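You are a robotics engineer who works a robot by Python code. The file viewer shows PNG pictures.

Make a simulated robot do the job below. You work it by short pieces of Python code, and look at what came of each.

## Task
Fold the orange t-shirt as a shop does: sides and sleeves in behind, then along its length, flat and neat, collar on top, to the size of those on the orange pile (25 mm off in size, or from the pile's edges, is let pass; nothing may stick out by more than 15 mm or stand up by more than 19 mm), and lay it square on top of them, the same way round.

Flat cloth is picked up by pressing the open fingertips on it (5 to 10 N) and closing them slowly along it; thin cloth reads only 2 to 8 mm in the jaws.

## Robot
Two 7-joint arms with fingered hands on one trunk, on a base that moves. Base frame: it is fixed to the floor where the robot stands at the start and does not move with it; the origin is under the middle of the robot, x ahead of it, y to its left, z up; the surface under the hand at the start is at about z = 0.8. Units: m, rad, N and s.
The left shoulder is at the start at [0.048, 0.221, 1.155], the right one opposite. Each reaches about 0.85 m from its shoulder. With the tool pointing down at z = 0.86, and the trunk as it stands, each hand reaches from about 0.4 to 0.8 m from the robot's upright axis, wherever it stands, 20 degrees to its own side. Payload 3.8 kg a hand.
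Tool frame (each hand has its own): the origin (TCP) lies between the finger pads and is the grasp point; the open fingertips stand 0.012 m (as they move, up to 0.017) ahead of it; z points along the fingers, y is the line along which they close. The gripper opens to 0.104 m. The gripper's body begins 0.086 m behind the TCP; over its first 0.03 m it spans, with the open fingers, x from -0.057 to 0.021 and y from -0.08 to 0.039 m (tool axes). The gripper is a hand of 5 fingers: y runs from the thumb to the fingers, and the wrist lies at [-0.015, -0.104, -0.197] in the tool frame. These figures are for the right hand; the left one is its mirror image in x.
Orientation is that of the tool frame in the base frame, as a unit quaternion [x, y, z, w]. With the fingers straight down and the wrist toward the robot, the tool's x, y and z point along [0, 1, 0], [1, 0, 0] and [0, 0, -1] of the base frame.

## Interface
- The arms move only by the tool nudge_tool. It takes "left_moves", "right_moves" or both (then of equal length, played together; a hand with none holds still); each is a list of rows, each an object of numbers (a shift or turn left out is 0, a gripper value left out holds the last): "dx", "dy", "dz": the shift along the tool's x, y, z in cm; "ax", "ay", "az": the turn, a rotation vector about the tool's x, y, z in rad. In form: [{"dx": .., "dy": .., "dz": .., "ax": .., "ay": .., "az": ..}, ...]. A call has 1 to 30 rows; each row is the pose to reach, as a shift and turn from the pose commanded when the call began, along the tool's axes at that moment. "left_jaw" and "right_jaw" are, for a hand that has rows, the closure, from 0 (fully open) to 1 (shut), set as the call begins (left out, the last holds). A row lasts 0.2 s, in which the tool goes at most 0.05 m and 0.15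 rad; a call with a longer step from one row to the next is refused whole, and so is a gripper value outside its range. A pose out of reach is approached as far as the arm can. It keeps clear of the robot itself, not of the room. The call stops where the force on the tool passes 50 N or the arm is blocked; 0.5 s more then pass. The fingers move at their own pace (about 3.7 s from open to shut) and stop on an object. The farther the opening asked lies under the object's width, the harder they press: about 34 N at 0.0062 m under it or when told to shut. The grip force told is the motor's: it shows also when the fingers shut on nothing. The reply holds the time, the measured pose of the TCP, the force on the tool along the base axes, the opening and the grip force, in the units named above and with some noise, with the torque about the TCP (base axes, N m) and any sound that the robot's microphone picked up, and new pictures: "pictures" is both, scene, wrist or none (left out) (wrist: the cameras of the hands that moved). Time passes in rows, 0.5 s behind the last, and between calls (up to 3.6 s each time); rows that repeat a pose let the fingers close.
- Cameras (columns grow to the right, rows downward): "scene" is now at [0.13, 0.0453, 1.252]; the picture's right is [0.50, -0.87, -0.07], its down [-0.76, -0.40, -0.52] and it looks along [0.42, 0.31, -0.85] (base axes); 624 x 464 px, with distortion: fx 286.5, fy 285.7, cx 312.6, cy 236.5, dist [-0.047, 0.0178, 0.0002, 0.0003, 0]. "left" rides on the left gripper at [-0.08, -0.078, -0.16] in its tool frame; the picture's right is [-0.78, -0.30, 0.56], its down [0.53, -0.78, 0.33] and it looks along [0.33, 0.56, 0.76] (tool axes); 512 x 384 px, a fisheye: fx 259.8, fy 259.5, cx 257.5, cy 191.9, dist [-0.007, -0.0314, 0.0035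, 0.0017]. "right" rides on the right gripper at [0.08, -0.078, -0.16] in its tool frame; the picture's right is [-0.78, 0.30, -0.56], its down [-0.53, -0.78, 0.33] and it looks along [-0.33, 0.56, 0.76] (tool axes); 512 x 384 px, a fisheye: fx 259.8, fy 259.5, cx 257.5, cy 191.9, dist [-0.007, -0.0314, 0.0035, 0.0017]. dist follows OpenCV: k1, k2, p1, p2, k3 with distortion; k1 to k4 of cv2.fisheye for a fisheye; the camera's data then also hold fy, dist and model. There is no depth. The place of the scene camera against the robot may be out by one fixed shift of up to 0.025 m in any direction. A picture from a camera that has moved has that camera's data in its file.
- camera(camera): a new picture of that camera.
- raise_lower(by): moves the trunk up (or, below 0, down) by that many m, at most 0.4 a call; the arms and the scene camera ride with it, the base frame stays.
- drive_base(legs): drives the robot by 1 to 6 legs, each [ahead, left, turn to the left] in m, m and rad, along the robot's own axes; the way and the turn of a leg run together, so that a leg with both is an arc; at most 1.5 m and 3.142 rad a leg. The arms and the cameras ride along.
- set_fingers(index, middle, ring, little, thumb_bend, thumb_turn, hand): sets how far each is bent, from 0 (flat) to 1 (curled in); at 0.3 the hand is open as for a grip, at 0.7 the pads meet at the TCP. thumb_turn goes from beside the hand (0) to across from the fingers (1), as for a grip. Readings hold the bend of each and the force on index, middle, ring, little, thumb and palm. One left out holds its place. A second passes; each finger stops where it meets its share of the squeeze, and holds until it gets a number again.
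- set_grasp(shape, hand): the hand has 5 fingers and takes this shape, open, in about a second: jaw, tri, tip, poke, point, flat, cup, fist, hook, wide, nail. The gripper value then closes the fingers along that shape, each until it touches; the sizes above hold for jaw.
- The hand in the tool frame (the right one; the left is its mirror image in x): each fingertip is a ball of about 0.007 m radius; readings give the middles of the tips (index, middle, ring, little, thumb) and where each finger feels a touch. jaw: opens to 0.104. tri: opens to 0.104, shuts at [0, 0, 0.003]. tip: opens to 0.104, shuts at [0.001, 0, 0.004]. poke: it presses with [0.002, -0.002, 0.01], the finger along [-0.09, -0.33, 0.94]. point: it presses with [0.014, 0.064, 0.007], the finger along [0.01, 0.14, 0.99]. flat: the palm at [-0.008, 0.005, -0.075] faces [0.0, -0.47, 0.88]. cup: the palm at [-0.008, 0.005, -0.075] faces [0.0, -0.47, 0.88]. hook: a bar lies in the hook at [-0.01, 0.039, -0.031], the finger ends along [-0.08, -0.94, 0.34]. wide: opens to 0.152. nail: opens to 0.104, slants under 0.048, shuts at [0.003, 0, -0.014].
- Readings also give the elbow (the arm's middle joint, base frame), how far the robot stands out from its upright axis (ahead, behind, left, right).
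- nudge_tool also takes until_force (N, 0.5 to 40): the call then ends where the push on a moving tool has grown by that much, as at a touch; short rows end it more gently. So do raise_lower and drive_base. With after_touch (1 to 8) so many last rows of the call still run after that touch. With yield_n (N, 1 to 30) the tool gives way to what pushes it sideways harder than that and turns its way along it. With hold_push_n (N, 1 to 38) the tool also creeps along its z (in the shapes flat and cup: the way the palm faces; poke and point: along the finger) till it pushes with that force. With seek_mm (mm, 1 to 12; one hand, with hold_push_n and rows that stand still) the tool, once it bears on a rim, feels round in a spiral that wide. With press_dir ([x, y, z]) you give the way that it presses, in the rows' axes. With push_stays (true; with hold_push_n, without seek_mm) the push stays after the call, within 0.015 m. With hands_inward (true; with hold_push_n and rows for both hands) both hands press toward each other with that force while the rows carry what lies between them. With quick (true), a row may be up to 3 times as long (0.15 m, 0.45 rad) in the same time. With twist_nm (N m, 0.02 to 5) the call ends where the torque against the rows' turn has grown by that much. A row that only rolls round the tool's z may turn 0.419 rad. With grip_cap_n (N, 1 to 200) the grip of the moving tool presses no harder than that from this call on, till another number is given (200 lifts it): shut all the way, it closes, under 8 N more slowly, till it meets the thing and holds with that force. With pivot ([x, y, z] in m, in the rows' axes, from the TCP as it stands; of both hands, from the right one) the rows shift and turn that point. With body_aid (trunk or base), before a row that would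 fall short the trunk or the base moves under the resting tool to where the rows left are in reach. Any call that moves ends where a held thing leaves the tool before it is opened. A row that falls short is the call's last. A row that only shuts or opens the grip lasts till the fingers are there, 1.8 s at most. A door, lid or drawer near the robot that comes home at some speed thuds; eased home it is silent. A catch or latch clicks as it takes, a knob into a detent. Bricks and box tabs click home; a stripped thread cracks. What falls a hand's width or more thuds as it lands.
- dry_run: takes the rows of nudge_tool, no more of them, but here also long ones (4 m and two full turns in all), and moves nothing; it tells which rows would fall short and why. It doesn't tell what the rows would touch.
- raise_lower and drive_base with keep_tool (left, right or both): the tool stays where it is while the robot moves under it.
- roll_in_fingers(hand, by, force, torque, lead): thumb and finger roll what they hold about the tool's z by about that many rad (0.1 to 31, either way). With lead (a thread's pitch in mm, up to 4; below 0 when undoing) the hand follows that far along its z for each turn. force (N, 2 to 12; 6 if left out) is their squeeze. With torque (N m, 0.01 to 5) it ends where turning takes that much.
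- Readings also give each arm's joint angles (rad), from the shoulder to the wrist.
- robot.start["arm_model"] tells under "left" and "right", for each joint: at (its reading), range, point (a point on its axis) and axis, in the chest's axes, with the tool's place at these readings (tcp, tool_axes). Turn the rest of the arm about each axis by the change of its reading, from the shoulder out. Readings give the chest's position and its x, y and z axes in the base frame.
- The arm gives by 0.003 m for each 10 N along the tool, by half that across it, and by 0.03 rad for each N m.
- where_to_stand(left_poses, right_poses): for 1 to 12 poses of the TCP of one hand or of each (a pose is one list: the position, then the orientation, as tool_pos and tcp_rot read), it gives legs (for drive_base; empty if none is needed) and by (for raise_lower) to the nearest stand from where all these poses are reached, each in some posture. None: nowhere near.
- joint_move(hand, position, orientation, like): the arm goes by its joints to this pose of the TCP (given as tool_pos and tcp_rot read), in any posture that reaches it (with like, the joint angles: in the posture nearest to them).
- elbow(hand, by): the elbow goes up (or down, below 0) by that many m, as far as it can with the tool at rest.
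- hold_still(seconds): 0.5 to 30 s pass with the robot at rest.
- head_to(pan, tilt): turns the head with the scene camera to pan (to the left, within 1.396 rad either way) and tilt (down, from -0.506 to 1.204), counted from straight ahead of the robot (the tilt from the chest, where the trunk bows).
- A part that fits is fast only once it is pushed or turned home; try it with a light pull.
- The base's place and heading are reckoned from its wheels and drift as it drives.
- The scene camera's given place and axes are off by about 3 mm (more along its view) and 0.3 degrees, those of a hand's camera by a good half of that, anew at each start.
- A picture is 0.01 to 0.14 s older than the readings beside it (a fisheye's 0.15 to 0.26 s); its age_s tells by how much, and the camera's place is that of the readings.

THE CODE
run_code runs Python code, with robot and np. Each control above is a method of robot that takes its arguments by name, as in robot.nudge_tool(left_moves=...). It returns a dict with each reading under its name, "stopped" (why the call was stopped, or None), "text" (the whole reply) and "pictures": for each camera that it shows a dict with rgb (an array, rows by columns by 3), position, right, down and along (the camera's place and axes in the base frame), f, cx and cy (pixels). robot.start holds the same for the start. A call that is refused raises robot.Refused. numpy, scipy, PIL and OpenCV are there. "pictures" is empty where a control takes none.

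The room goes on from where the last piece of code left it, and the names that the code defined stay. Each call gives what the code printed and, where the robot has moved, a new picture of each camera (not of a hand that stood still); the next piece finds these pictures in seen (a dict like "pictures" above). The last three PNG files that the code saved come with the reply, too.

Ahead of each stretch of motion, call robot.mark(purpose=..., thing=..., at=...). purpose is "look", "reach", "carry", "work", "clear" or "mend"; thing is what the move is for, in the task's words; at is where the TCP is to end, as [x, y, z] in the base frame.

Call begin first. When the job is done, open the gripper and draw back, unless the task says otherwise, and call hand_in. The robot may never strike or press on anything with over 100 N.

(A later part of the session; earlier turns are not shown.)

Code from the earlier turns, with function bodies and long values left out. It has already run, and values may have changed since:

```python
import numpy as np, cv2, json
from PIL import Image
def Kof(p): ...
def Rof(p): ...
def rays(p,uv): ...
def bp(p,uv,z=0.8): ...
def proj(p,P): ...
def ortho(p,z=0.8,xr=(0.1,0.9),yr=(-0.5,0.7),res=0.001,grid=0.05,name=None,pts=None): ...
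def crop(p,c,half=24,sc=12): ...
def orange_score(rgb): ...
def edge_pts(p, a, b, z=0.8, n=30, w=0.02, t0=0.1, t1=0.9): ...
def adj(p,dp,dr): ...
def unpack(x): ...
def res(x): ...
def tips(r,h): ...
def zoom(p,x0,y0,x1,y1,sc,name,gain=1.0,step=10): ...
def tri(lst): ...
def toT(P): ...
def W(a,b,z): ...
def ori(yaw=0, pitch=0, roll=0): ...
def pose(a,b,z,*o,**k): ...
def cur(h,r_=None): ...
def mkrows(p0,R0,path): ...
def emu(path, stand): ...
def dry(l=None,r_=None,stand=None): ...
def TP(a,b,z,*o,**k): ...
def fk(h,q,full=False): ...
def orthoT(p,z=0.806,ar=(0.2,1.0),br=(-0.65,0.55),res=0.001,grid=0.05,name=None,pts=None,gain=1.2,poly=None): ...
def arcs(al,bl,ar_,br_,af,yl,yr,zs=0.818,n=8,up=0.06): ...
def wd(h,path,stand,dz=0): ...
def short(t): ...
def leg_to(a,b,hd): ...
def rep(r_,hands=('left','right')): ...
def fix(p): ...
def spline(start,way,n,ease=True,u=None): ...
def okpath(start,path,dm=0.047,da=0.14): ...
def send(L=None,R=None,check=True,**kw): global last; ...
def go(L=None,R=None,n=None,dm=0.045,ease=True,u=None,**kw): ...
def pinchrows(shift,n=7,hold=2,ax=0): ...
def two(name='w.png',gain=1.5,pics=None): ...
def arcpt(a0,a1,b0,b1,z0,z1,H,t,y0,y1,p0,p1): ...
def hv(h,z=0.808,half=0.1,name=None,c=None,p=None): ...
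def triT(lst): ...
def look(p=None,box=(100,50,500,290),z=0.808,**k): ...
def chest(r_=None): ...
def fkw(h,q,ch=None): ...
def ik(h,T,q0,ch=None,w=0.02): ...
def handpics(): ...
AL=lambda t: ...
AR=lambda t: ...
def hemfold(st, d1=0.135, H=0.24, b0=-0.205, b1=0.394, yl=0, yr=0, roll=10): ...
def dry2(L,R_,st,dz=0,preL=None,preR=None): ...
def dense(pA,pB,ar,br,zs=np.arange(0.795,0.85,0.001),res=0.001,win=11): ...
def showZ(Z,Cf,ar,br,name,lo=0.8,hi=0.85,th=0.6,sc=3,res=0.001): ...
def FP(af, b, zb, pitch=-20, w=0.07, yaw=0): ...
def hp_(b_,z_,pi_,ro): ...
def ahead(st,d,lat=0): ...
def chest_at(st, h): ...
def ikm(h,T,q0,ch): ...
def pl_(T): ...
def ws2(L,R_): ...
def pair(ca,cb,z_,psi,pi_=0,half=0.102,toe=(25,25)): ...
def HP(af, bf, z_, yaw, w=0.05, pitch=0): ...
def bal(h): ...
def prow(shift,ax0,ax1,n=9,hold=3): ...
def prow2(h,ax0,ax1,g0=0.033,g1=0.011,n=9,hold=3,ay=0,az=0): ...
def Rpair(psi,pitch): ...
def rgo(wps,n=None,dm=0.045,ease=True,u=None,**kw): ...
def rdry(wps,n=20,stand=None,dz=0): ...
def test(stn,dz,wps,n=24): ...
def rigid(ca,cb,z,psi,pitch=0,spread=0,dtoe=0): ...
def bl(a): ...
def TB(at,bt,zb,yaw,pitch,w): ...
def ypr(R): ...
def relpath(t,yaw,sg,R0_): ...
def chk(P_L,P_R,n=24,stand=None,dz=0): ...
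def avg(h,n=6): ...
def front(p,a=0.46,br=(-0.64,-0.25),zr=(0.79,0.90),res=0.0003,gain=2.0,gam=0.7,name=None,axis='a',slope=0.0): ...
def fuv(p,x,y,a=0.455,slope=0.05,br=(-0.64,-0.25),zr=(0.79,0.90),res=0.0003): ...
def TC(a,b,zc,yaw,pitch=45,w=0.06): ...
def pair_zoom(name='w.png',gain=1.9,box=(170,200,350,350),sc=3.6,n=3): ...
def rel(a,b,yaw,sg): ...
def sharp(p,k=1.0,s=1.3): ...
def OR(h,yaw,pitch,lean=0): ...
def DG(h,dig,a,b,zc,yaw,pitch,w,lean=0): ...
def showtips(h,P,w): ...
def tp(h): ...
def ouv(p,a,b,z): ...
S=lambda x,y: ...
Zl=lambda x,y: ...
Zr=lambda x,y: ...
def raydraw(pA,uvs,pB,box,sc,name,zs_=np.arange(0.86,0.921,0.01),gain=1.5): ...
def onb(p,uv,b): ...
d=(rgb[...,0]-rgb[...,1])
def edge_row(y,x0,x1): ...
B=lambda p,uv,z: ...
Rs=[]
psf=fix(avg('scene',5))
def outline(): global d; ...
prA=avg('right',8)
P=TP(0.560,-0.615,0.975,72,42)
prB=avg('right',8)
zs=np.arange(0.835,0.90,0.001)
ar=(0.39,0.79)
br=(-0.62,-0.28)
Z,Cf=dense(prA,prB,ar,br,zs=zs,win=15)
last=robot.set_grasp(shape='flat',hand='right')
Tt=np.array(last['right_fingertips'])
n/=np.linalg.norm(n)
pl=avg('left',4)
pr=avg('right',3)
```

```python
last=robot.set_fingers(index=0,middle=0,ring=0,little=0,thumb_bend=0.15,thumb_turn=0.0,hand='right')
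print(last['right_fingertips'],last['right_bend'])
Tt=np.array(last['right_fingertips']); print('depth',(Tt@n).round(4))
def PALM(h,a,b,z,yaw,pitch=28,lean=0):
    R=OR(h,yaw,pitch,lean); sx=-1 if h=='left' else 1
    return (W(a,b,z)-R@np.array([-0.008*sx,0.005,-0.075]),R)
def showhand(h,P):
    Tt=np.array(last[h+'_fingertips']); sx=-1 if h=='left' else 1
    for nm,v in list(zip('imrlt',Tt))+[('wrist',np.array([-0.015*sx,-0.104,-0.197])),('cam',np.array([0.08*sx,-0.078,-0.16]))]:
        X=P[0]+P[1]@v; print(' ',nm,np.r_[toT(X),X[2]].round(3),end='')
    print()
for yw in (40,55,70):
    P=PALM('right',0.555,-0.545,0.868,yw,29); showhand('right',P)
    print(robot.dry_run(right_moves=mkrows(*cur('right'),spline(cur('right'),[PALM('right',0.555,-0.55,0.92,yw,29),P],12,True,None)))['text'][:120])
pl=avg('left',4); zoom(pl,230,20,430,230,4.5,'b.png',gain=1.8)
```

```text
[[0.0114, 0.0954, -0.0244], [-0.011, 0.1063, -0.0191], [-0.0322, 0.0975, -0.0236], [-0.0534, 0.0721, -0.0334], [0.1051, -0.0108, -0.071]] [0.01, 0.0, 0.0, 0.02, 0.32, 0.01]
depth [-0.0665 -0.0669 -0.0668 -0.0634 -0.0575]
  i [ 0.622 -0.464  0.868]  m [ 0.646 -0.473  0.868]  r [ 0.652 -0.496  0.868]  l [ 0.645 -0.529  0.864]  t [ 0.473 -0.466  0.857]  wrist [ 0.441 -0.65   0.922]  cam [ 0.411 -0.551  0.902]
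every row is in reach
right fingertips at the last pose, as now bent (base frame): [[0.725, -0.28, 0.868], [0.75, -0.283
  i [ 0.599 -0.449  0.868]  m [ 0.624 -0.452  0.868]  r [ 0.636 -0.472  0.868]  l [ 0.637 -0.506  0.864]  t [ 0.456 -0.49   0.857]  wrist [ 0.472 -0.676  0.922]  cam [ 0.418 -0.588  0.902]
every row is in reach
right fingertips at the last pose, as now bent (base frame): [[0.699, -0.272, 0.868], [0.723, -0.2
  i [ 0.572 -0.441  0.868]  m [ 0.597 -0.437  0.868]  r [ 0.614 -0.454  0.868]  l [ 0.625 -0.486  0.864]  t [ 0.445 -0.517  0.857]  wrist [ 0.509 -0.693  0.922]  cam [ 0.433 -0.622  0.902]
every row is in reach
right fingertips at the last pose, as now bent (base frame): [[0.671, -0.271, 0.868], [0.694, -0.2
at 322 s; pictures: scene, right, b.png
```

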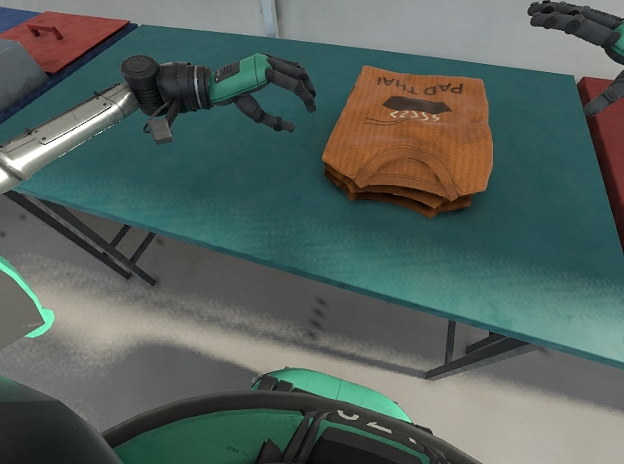

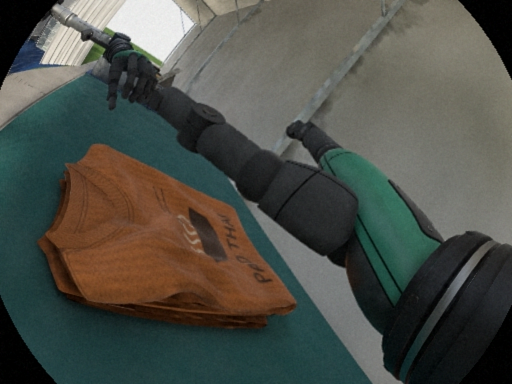

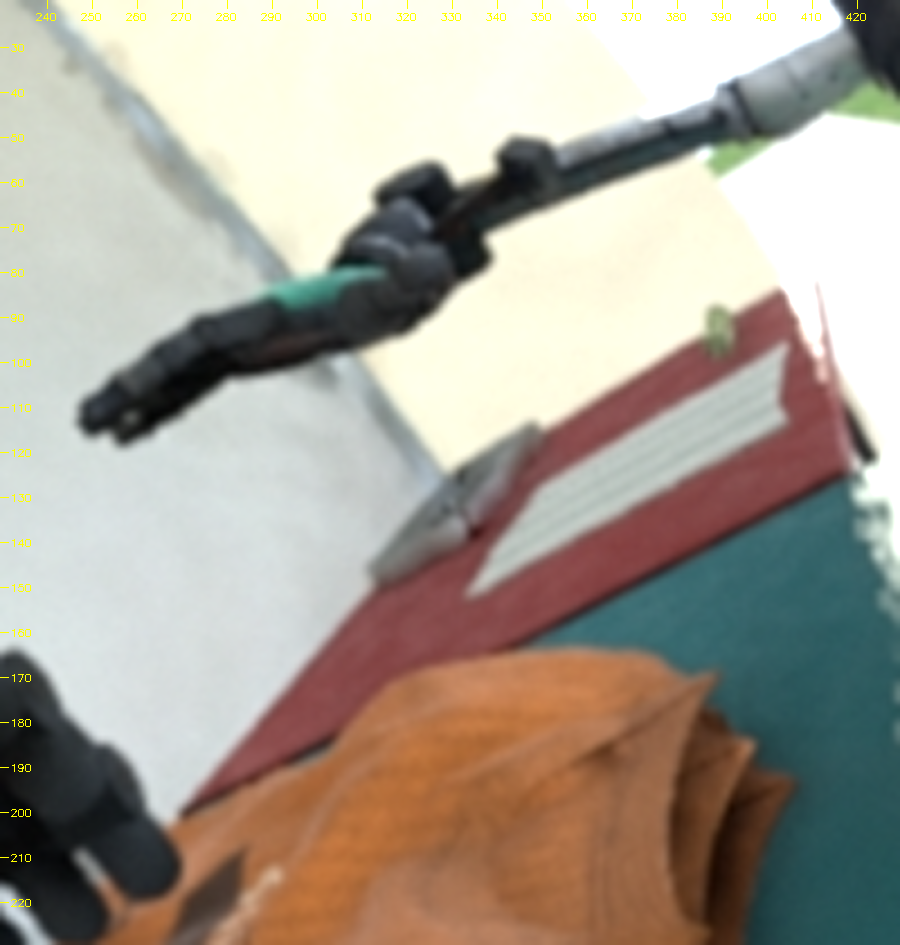

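```python
for ln in (4,-4): showhand('right',PALM('right',0.56,-0.575,0.866,72,29,ln))
LN=4 if (PALM('right',0.56,-0.575,0.866,72,29,4)[1]@np.array([1,0,0]))[2]>0 else -4
print(LN)
wp=[PALM('right',0.545,-0.63,0.95,72,38,LN),PALM('right',0.558,-0.586,0.895,72,36,LN)]
robot.mark(purpose='reach',thing='hump on the orange t-shirt',at=[float(x) for x in wp[-1][0]])
go(None,wp,n=8)
Rs=[PALM('right',0.558,-0.586+0.008*min(1,(i+1)/5),0.895-0.005*(i+1),72,36,LN) for i in range(8)]
robot.mark(purpose='work',thing='hump on the orange t-shirt',at=[float(x) for x in Rs[-1][0]])
send(None,Rs,until_force=4)
def palmpos(h):
    p,R=cur(h); sx=-1 if h=='left' else 1
    X=p+R@np.array([-0.008*sx,0.005,-0.075]); return np.r_[toT(X),X[2]].round(4)
print('palm',palmpos('right')); showhand('right',cur('right'))
pr=avg('right',4); zoom(pr,0,40,400,340,3,'a.png',gain=1.7)
pl=avg('left',4); zoom(pl,220,110,420,300,5,'b.png',gain=1.8)
psf=fix(avg('scene',4)); zoom(psf,300,50,560,230,4.6,'s.png',gain=1.2)
```

```text
i [ 0.577 -0.471  0.864]  m [ 0.602 -0.467  0.867]  r [ 0.619 -0.484  0.867]  l [ 0.63  -0.516  0.865]  t [ 0.45  -0.548  0.848]  wrist [ 0.511 -0.722  0.92 ]  cam [ 0.437 -0.651  0.895]
  i [ 0.57  -0.47   0.867]  m [ 0.595 -0.465  0.866]  r [ 0.612 -0.48   0.865]  l [ 0.625 -0.512  0.859]  t [ 0.448 -0.555  0.862]  wrist [ 0.527 -0.726  0.919]  cam [ 0.446 -0.661  0.905]
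-4
t 324.4 stopped None base [-0.078 -0.471] 3.5 chest [0.0657, -0.4721, 1.1506]
right T [ 0.5586 -0.5446  0.832 ] F [0.3, -0.6, -0.4] w 0.1624 gf 0.1 ff [0.0, 0.0, 0.0, 0.1, 0.1, 0.0] q [0.916, 0.452, -0.586, 0.939, -1.169, 1.117, 1.716]
["right joints allow a turn about the tool's z of: [0.698, -0.349]", 'stops so far: 1']
t 326.6 stopped None base [-0.078 -0.471] 3.5 chest [0.0654, -0.4724, 1.1506]
right T [ 0.5573 -0.5372  0.7925] F [0.5, -1.2, 1.4] w 0.1625 gf 0.0 ff [0.0, 0.0, 0.0, 0.0, 0.1, 0.1] q [0.904, 0.391, -0.59, 0.82, -1.159, 1.108, 1.604]
["right joints allow a turn about the tool's z of: [0.698, -0.175]", 'stops so far: 1']
palm [ 0.5572 -0.579   0.8555]
  i [ 0.567 -0.475  0.869]  m [ 0.592 -0.47   0.87 ]  r [ 0.61  -0.485  0.867]  l [ 0.625 -0.515  0.865]  t [ 0.433 -0.589  0.844]  wrist [ 0.522 -0.735  0.889]  cam [ 0.442 -0.668  0.88 ]
at 327 s; pictures: scene, right, a.png, b.png, s.png
```

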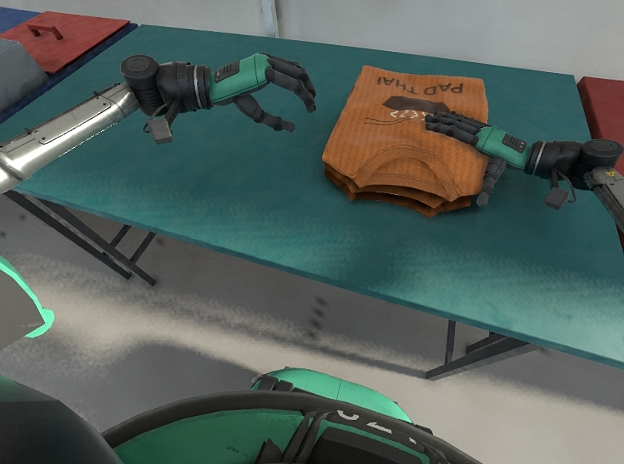

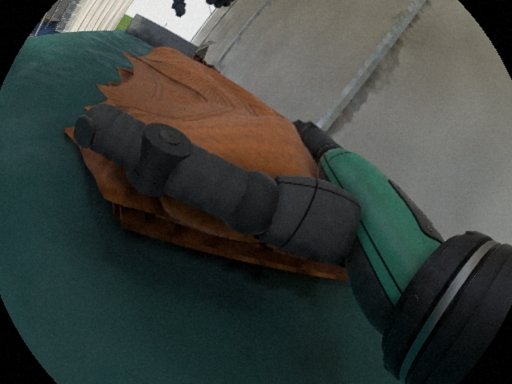

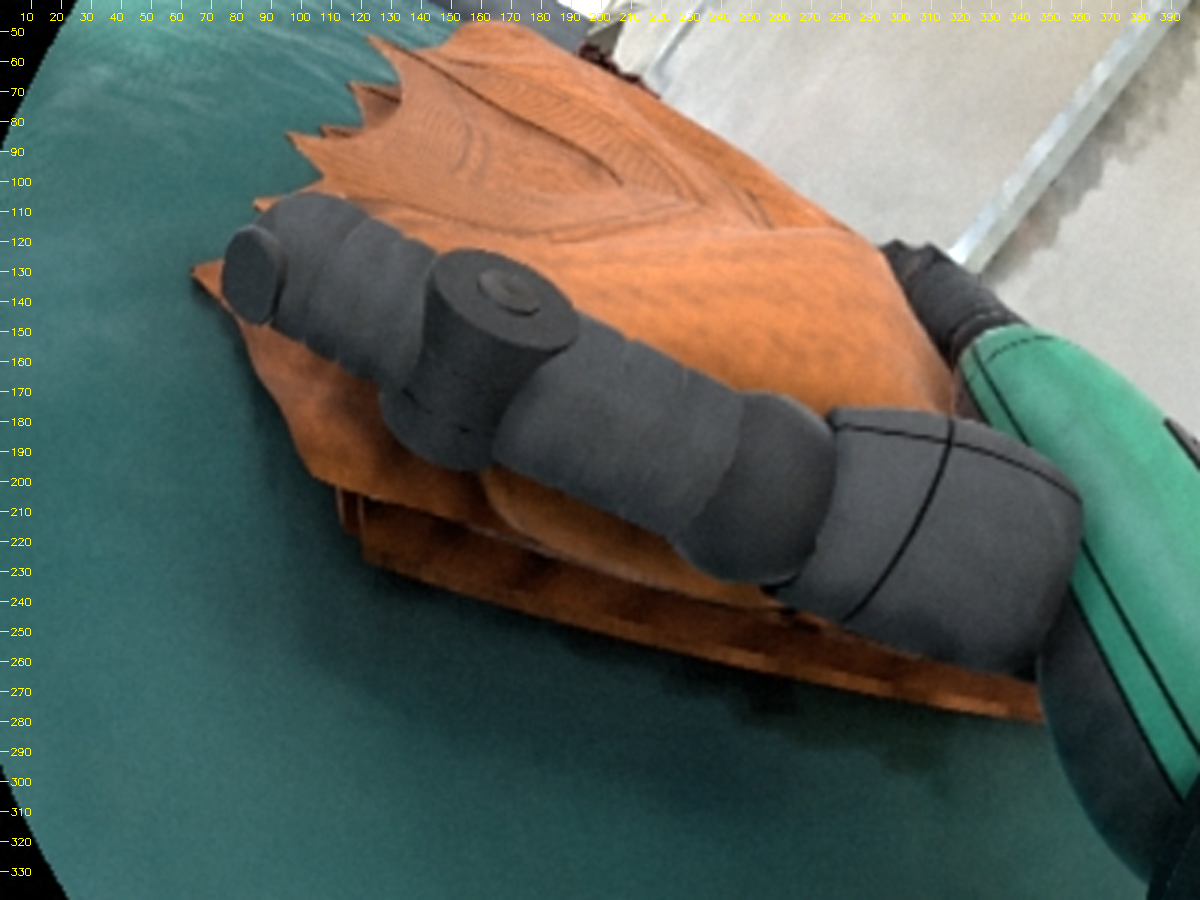

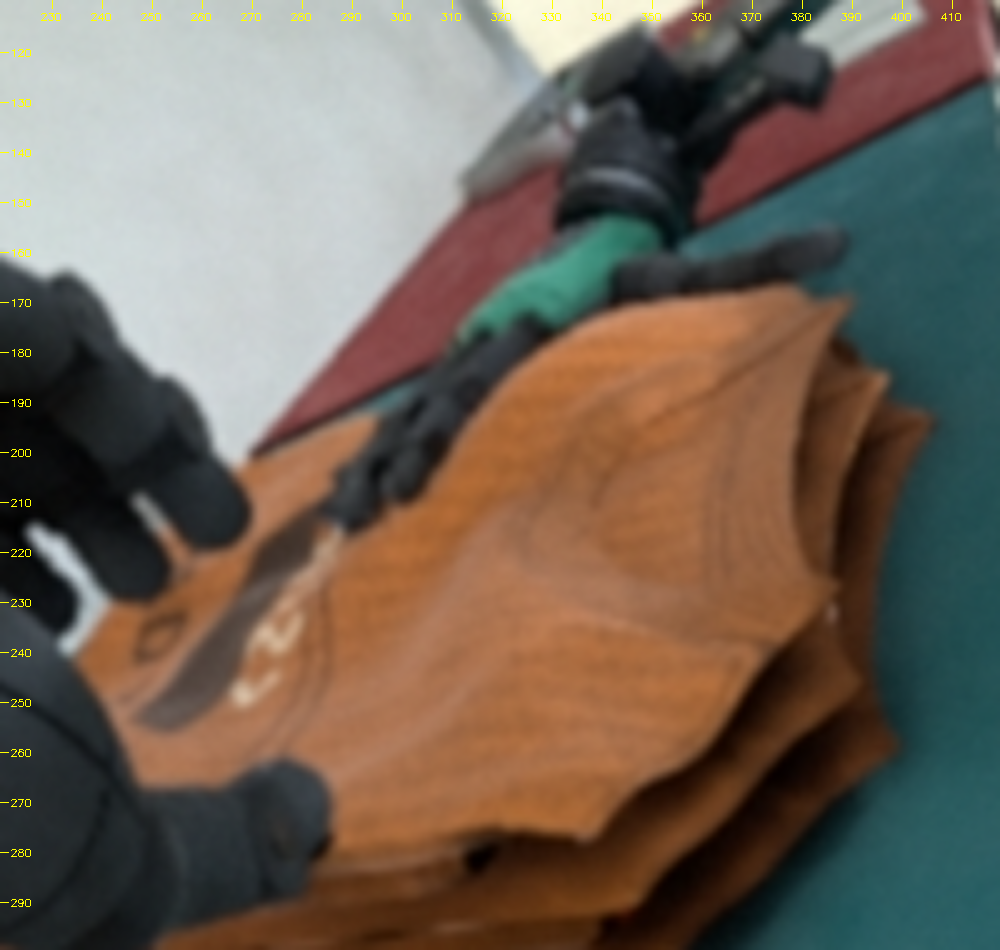

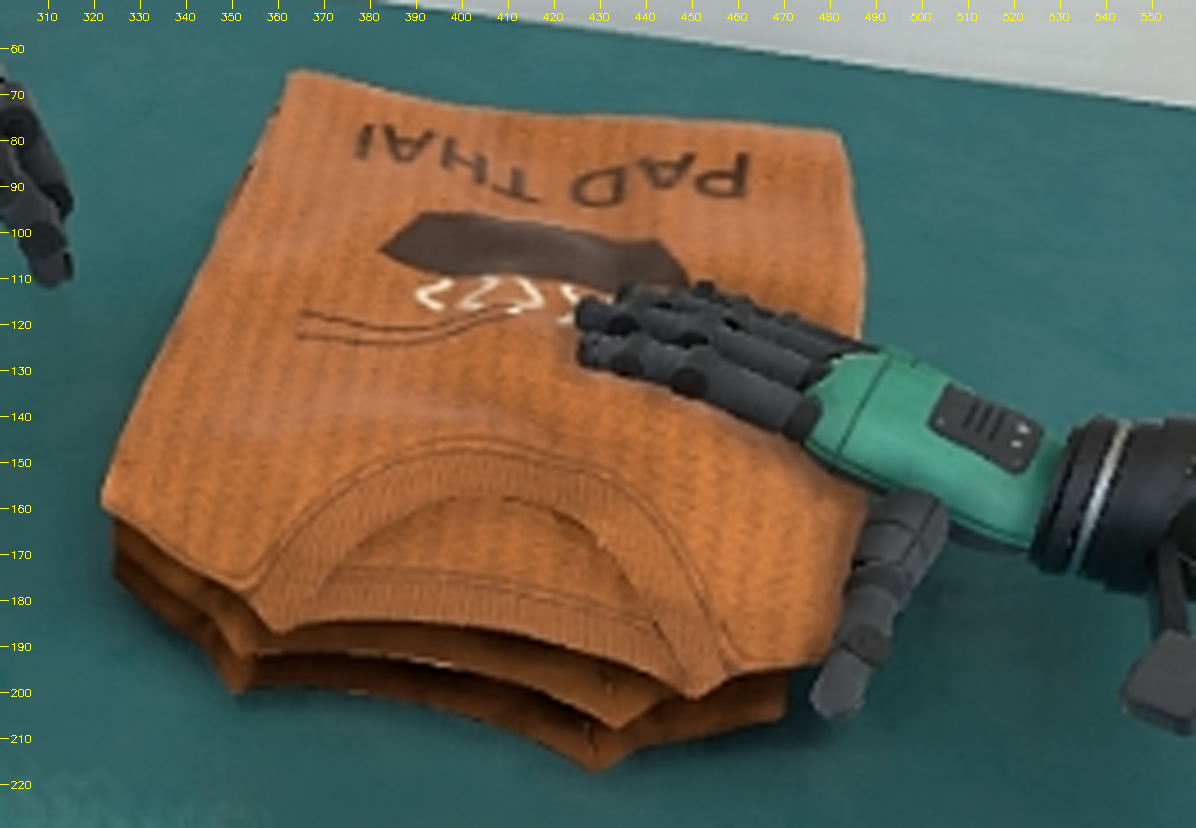

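```python
Rs=[PALM('right',0.5572,-0.579,0.8555,72,36-1.2*(i+1),LN) for i in range(6)]
send(None,Rs,until_force=4)
print('palm',palmpos('right')); showhand('right',cur('right'))
wp=[PALM('right',0.556,-0.581,0.880,72,36,LN),PALM('right',0.535,-0.586,0.897,72,36,LN),PALM('right',0.515,-0.586,0.892,72,36,LN)]
go(None,wp,n=7)
pr=avg('right',4); zoom(pr,0,40,400,340,3,'a.png',gain=1.7)
pl=avg('left',4); zoom(pl,220,110,420,300,5,'b.png',gain=1.8)
psf=fix(avg('scene',4)); zoom(psf,300,50,560,230,4.6,'s.png',gain=1.2)
```

```text
t 328.2 stopped None base [-0.078 -0.471] 3.5 chest [0.0648, -0.4725, 1.1504]
right T [ 0.5549 -0.5447  0.7895] F [0.1, -0.3, 3.3] w 0.1628 gf 0.1 ff [0.0, 0.0, 0.0, 0.1, 0.0, 0.0] q [0.932, 0.433, -0.663, 0.881, -1.239, 1.082, 1.726]
["right joints allow a turn about the tool's z of: [0.698, -0.349]", 'stops so far: 1']
palm [ 0.5573 -0.579   0.8568]
  i [ 0.568 -0.473  0.86 ]  m [ 0.592 -0.469  0.858]  r [ 0.61  -0.484  0.856]  l [ 0.626 -0.514  0.857]  t [ 0.433 -0.59   0.852]  wrist [ 0.524 -0.73   0.91 ]  cam [ 0.443 -0.664  0.896]
t 329.4 stopped stopped in row 5 (right hand): the held thing left the tool; the commanded pose is now the measured one base [-0.078 -0.471] 3.5 chest [0.0651, -0.4727, 1.1504]
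right T [ 0.5444 -0.5419  0.8262] F [0.6, -0.8, 0.1] w 0.1625 gf 0.1 ff [0.0, 0.1, 0.0, 0.0, 0.1, 0.1] q [0.866, 0.49, -0.602, 1.035, -1.168, 1.077, 1.749]
["right joints allow a turn about the tool's z of: [0.698, -0.524]", 'stops so far: 1', 'stopped in row 5 (right hand): the held thing left the tool; the commanded pose is now the measured one']
at 329 s; pictures: scene, right, a.png, b.png, s.png
```

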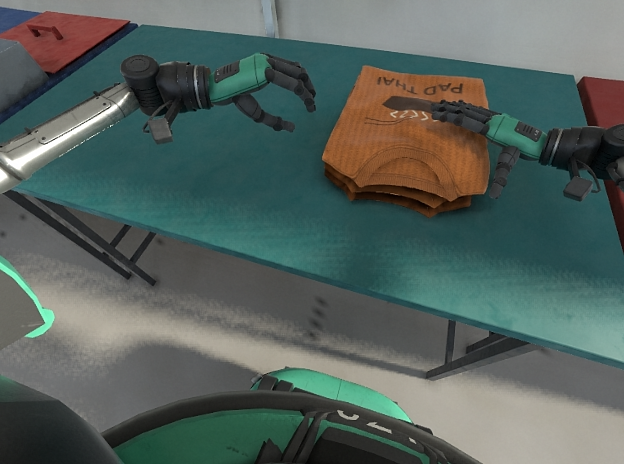

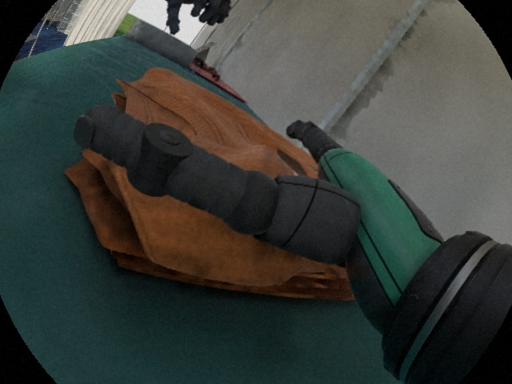

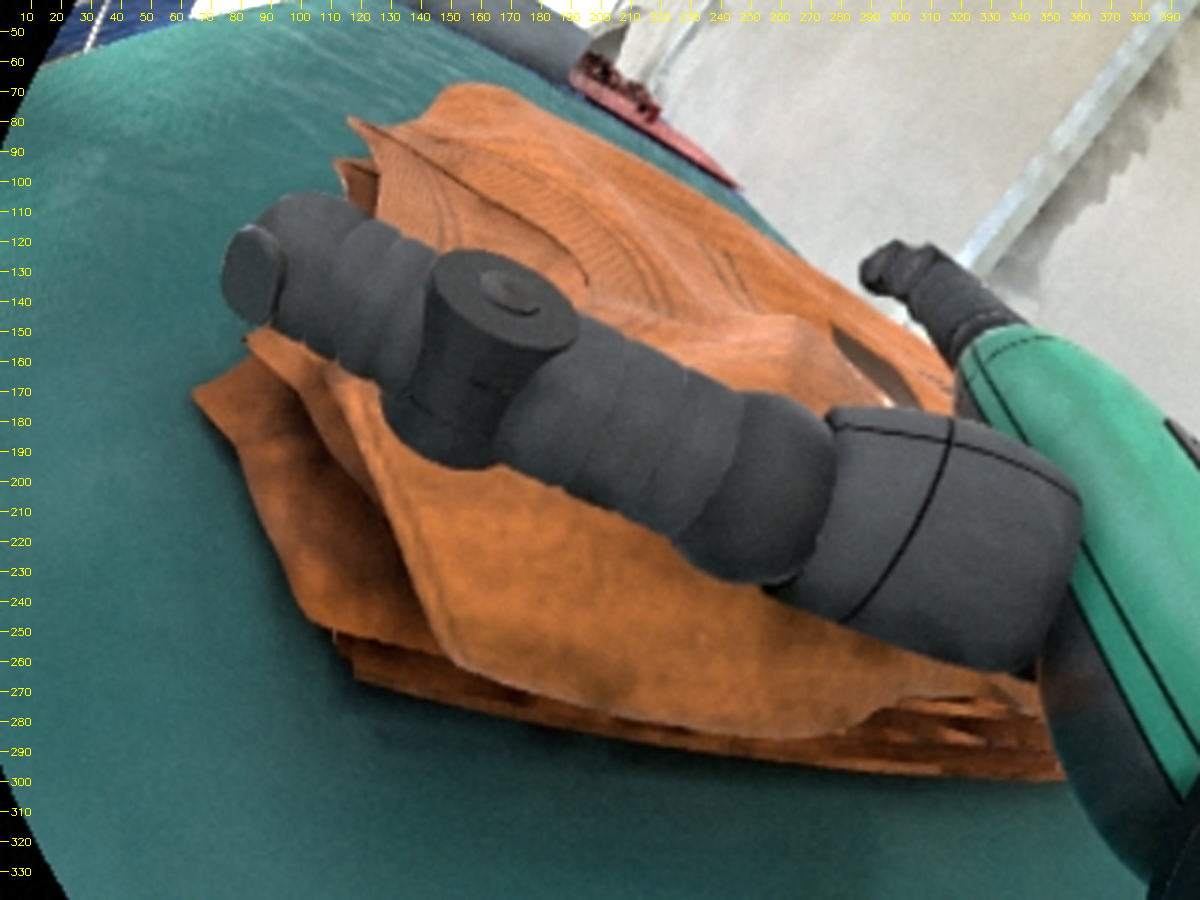

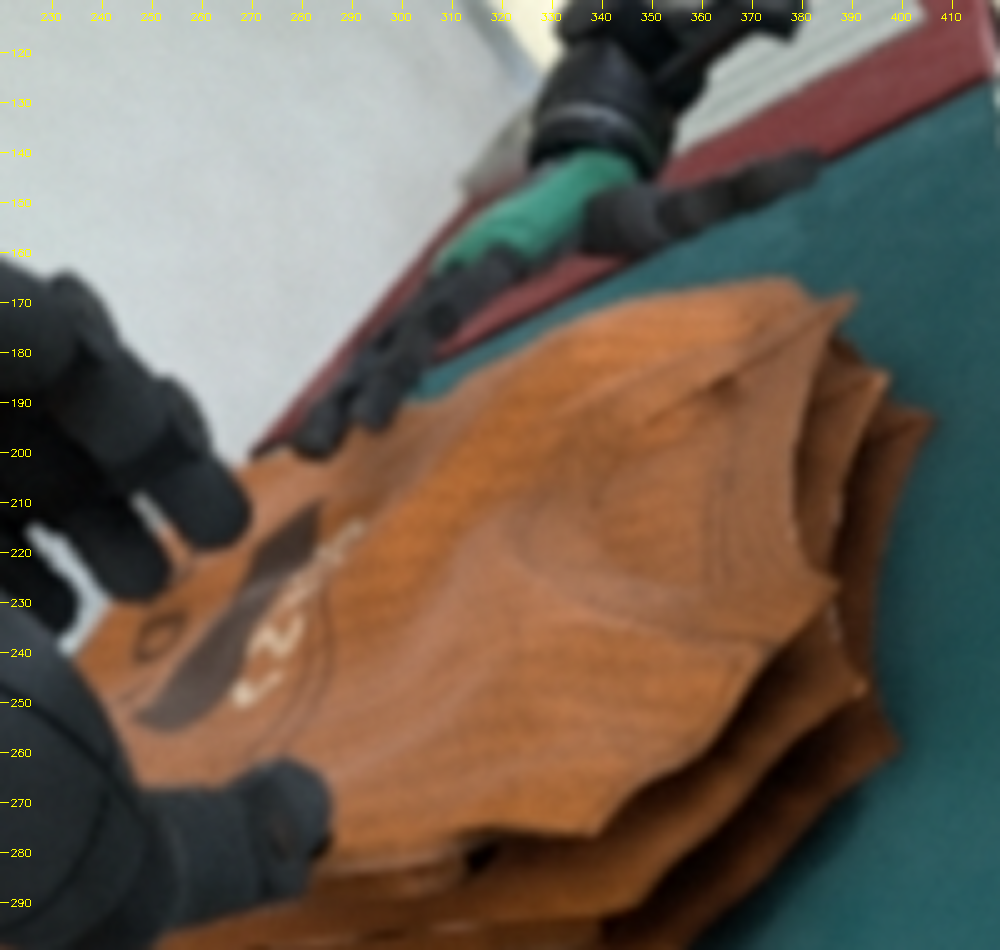

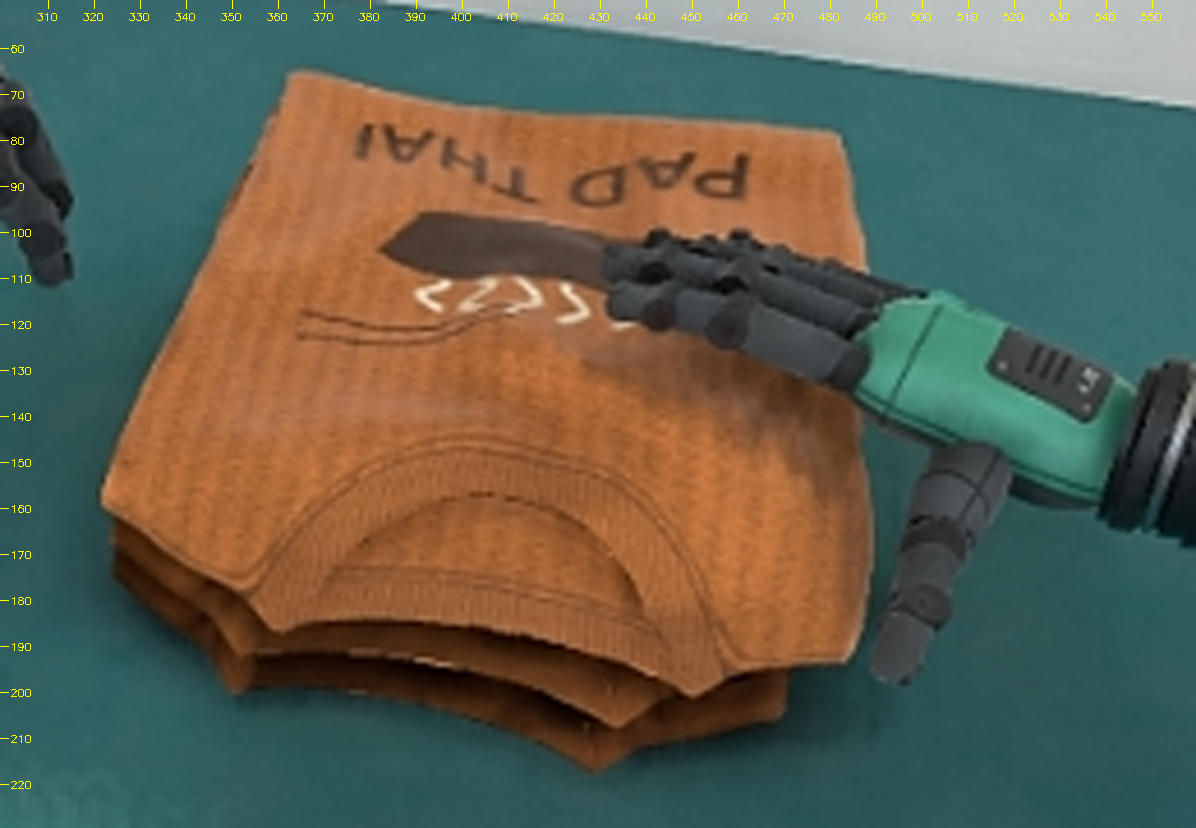

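```python
wp=[PALM('right',0.520,-0.592,0.888,72,36,LN),PALM('right',0.515,-0.592,0.868,72,35,LN),PALM('right',0.515,-0.588,0.859,72,34,LN),PALM('right',0.516,-0.576,0.857,72,33,LN)]
robot.mark(purpose='work',thing='hump on the orange t-shirt',at=[float(x) for x in wp[-1][0]])
go(None,wp,n=10)
Rs=[PALM('right',0.516,-0.576,0.857-0.0005*(i+1),72,33-1.0*(i+1),LN) for i in range(5)]
send(None,Rs,until_force=4)
print('palm',palmpos('right')); showhand('right',cur('right'))
pr=avg('right',4); zoom(pr,0,40,400,340,3,'a.png',gain=1.7)
pl=avg('left',4); zoom(pl,220,110,420,300,5,'b.png',gain=1.8)
psf=fix(avg('scene',4)); zoom(psf,300,50,560,230,4.6,'s.png',gain=1.2)
```

```text
t 331.9 stopped None base [-0.078 -0.471] 3.5 chest [0.0653, -0.4725, 1.1504]
right T [ 0.5151 -0.5384  0.7923] F [0.5, -1.8, 1.1] w 0.1625 gf 0.0 ff [0.0, 0.0, 0.1, 0.0, 0.1, 0.0] q [0.759, 0.536, -0.625, 1.154, -1.183, 1.005, 1.758]
["right joints allow a turn about the tool's z of: [0.524, -0.873]", 'stops so far: 1']
t 333.7 stopped stopped in row 5 (right hand): the force on the tool changed by as much as was asked; the commanded pose now lies on the row's line, as far along as the tool got base [-0.078 -0.471] 3.5 chest [0.065, -0.4726, 1.1504]
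right T [ 0.5141 -0.5409  0.7901] F [0.7, -0.7, 2.8] w 0.1625 gf 0.0 ff [0.0, 0.0, 0.0, 0.0, 0.0, 0.0] q [0.787, 0.56, -0.672, 1.183, -1.241, 0.99, 1.834]
["right joints allow a turn about the tool's z of: [0.698, -0.873]", 'stops so far: 1', "stopped in row 5 (right hand): the force on the tool changed by as much as was asked; the commanded pose now lies on the row's line, as far along as the tool got"]
palm [ 0.5163 -0.5751  0.8575]
  i [ 0.526 -0.47   0.859]  m [ 0.552 -0.465  0.859]  r [ 0.57  -0.48   0.858]  l [ 0.585 -0.511  0.856]  t [ 0.392 -0.586  0.852]  wrist [ 0.483 -0.726  0.91 ]  cam [ 0.402 -0.661  0.896]
at 334 s; pictures: scene, right, a.png, b.png, s.png
```

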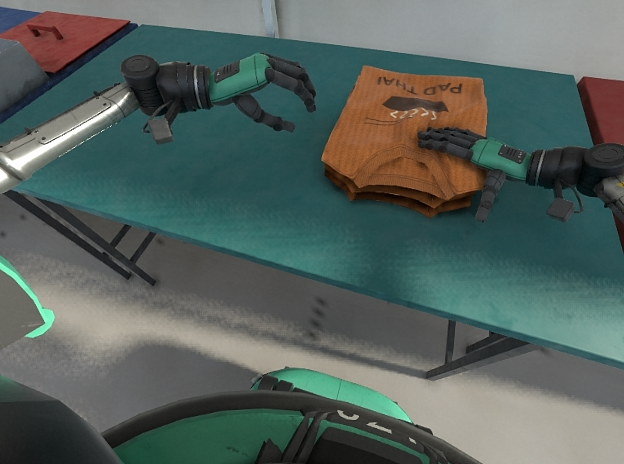

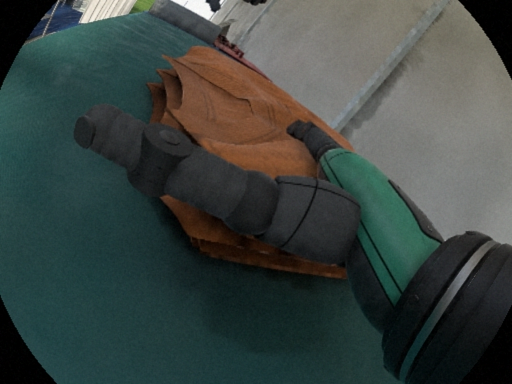

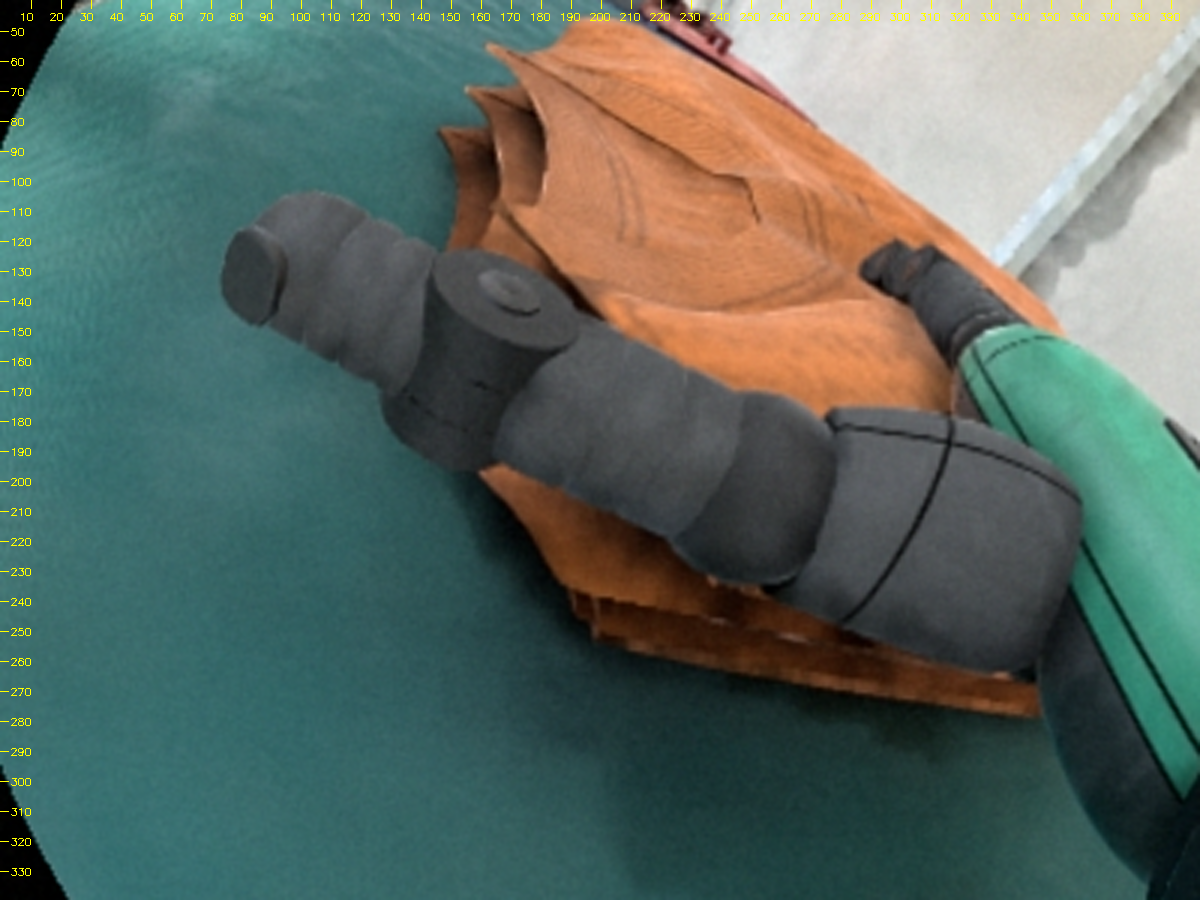

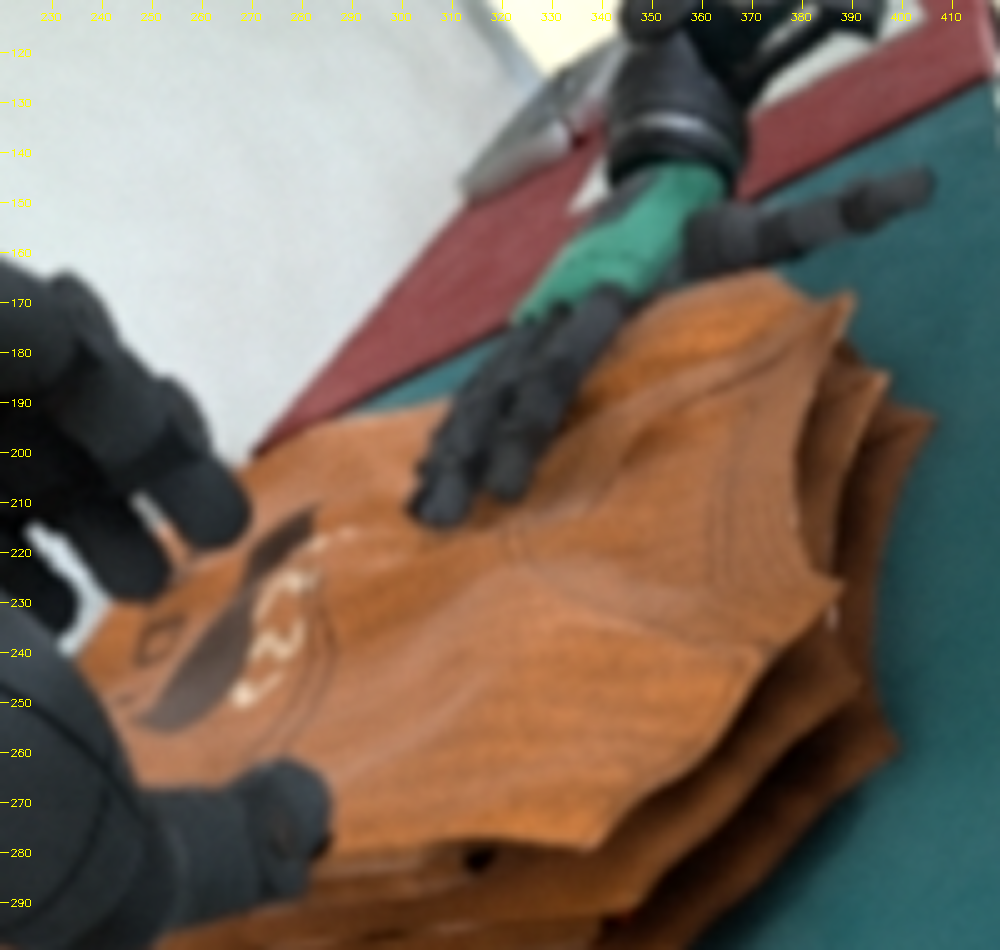

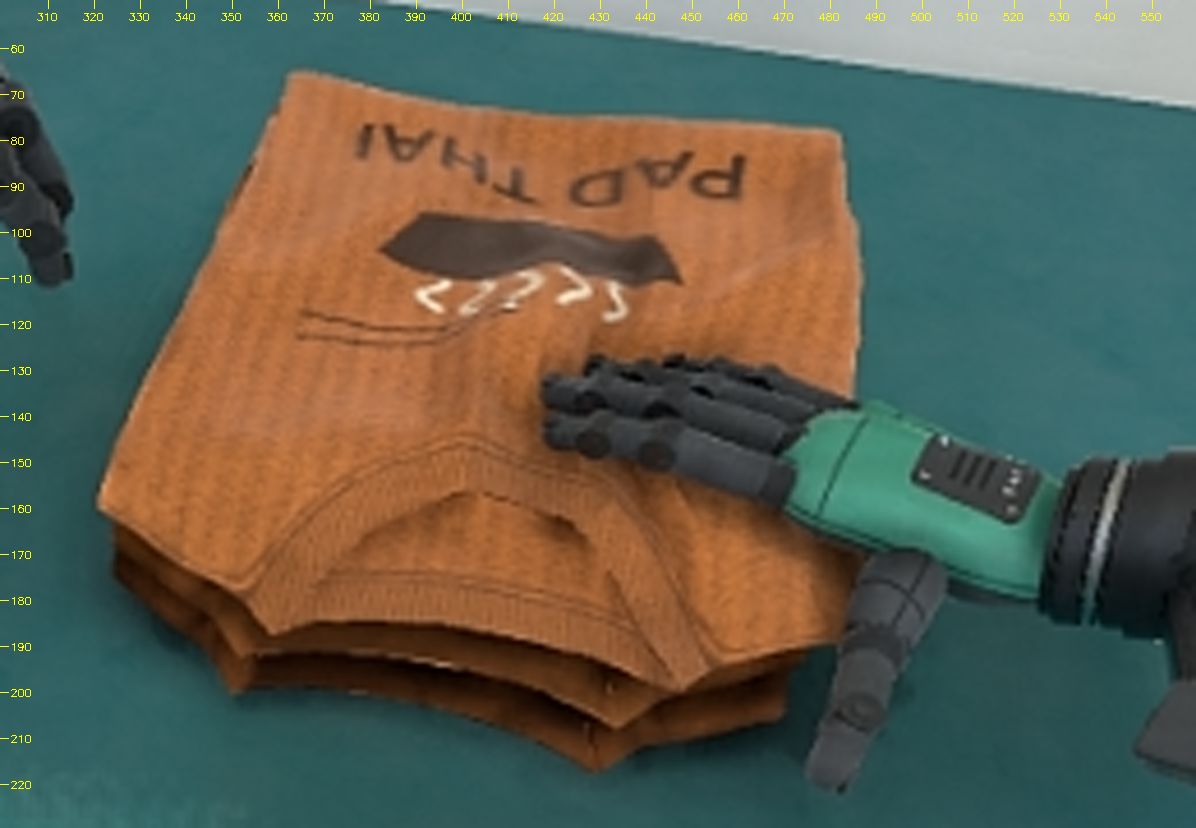

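```python
wp=[PALM('right',0.516,-0.577,0.885,72,31,LN),PALM('right',0.53,-0.62,0.96,72,38,LN),PALM('right',0.555,-0.665,1.00,72,42,LN)]
robot.mark(purpose='clear',thing='hump on the orange t-shirt',at=[float(x) for x in wp[-1][0]])
go(None,wp,n=9)
if last['stopped']: go(None,wp[1:],n=7)
prA=avg('right',8); zoom(prA,20,110,330,350,4,'a.png',gain=1.7)
pl=avg('left',4); zoom(pl,220,110,420,300,5,'b.png',gain=1.8)
psf=fix(avg('scene',5)); zoom(psf,300,50,560,230,4.6,'s.png',gain=1.2)
outline()
```

```text
t 335.0 stopped stopped in row 3 (right hand): the held thing left the tool; the commanded pose is now the measured one base [-0.078 -0.471] 3.5 chest [0.0653, -0.4725, 1.1504]
right T [ 0.5148 -0.5429  0.8359] F [-0.1, -0.6, -0.4] w 0.1625 gf 0.0 ff [0.1, 0.0, 0.0, 0.0, 0.0, 0.1] q [0.799, 0.607, -0.641, 1.269, -1.201, 1.005, 1.904]
["right joints allow a turn about the tool's z of: [0.524, -1.222]", 'stops so far: 1', 'stopped in row 3 (right hand): the held thing left the tool; the commanded pose is now the measured one']
t 336.9 stopped None base [-0.078 -0.471] 3.5 chest [0.0655, -0.4723, 1.1504]
right T [ 0.557  -0.6169  0.9418] F [-0.1, -0.6, 0.1] w 0.1625 gf 0.1 ff [0.1, 0.0, 0.0, 0.0, 0.0, 0.1] q [0.955, 0.648, -0.508, 1.086, -1.019, 1.225, 1.831]
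["right joints allow a turn about the tool's z of: [0.698, -0.698]", 'stops so far: 1']
R 85 483.5 [array([ 0.7762, -0.5707])]
R 95 484.9 [array([ 0.7364, -0.5752])]
R 105 487.1 [array([ 0.6999, -0.5814])]
R 115 487.1 [array([ 0.664 , -0.5827])]
R 125 486.9 [array([ 0.6302, -0.5836])]
R 135 485.0 [array([ 0.5973, -0.5814])]
R 145 484.2 [array([ 0.5668, -0.5812])]
R 155 486.2 [array([ 0.5398, -0.586 ])]
R 165 488.5 [array([ 0.5142, -0.5909])]
R 175 488.3 [array([ 0.4887, -0.5917])]
R 185 486.4 [array([ 0.4634, -0.5896])]
L 70 361.2 [array([ 0.736 , -0.2946])]
L 80 356.1 [array([ 0.6908, -0.295 ])]
L 90 351.1 [array([ 0.6487, -0.2954])]
L 100 346.6 [array([ 0.6096, -0.2969])]
L 110 342.1 [array([ 0.573 , -0.2981])]
L 120 337.4 [array([ 0.5385, -0.2991])]
L 130 332.0 [array([ 0.5056, -0.2985])]
L 140 327.4 [array([ 0.475 , -0.2994])]
L 150 323.4 [array([ 0.4465, -0.3014])]
at 337 s; pictures: scene, right, a.png, b.png, s.png
```

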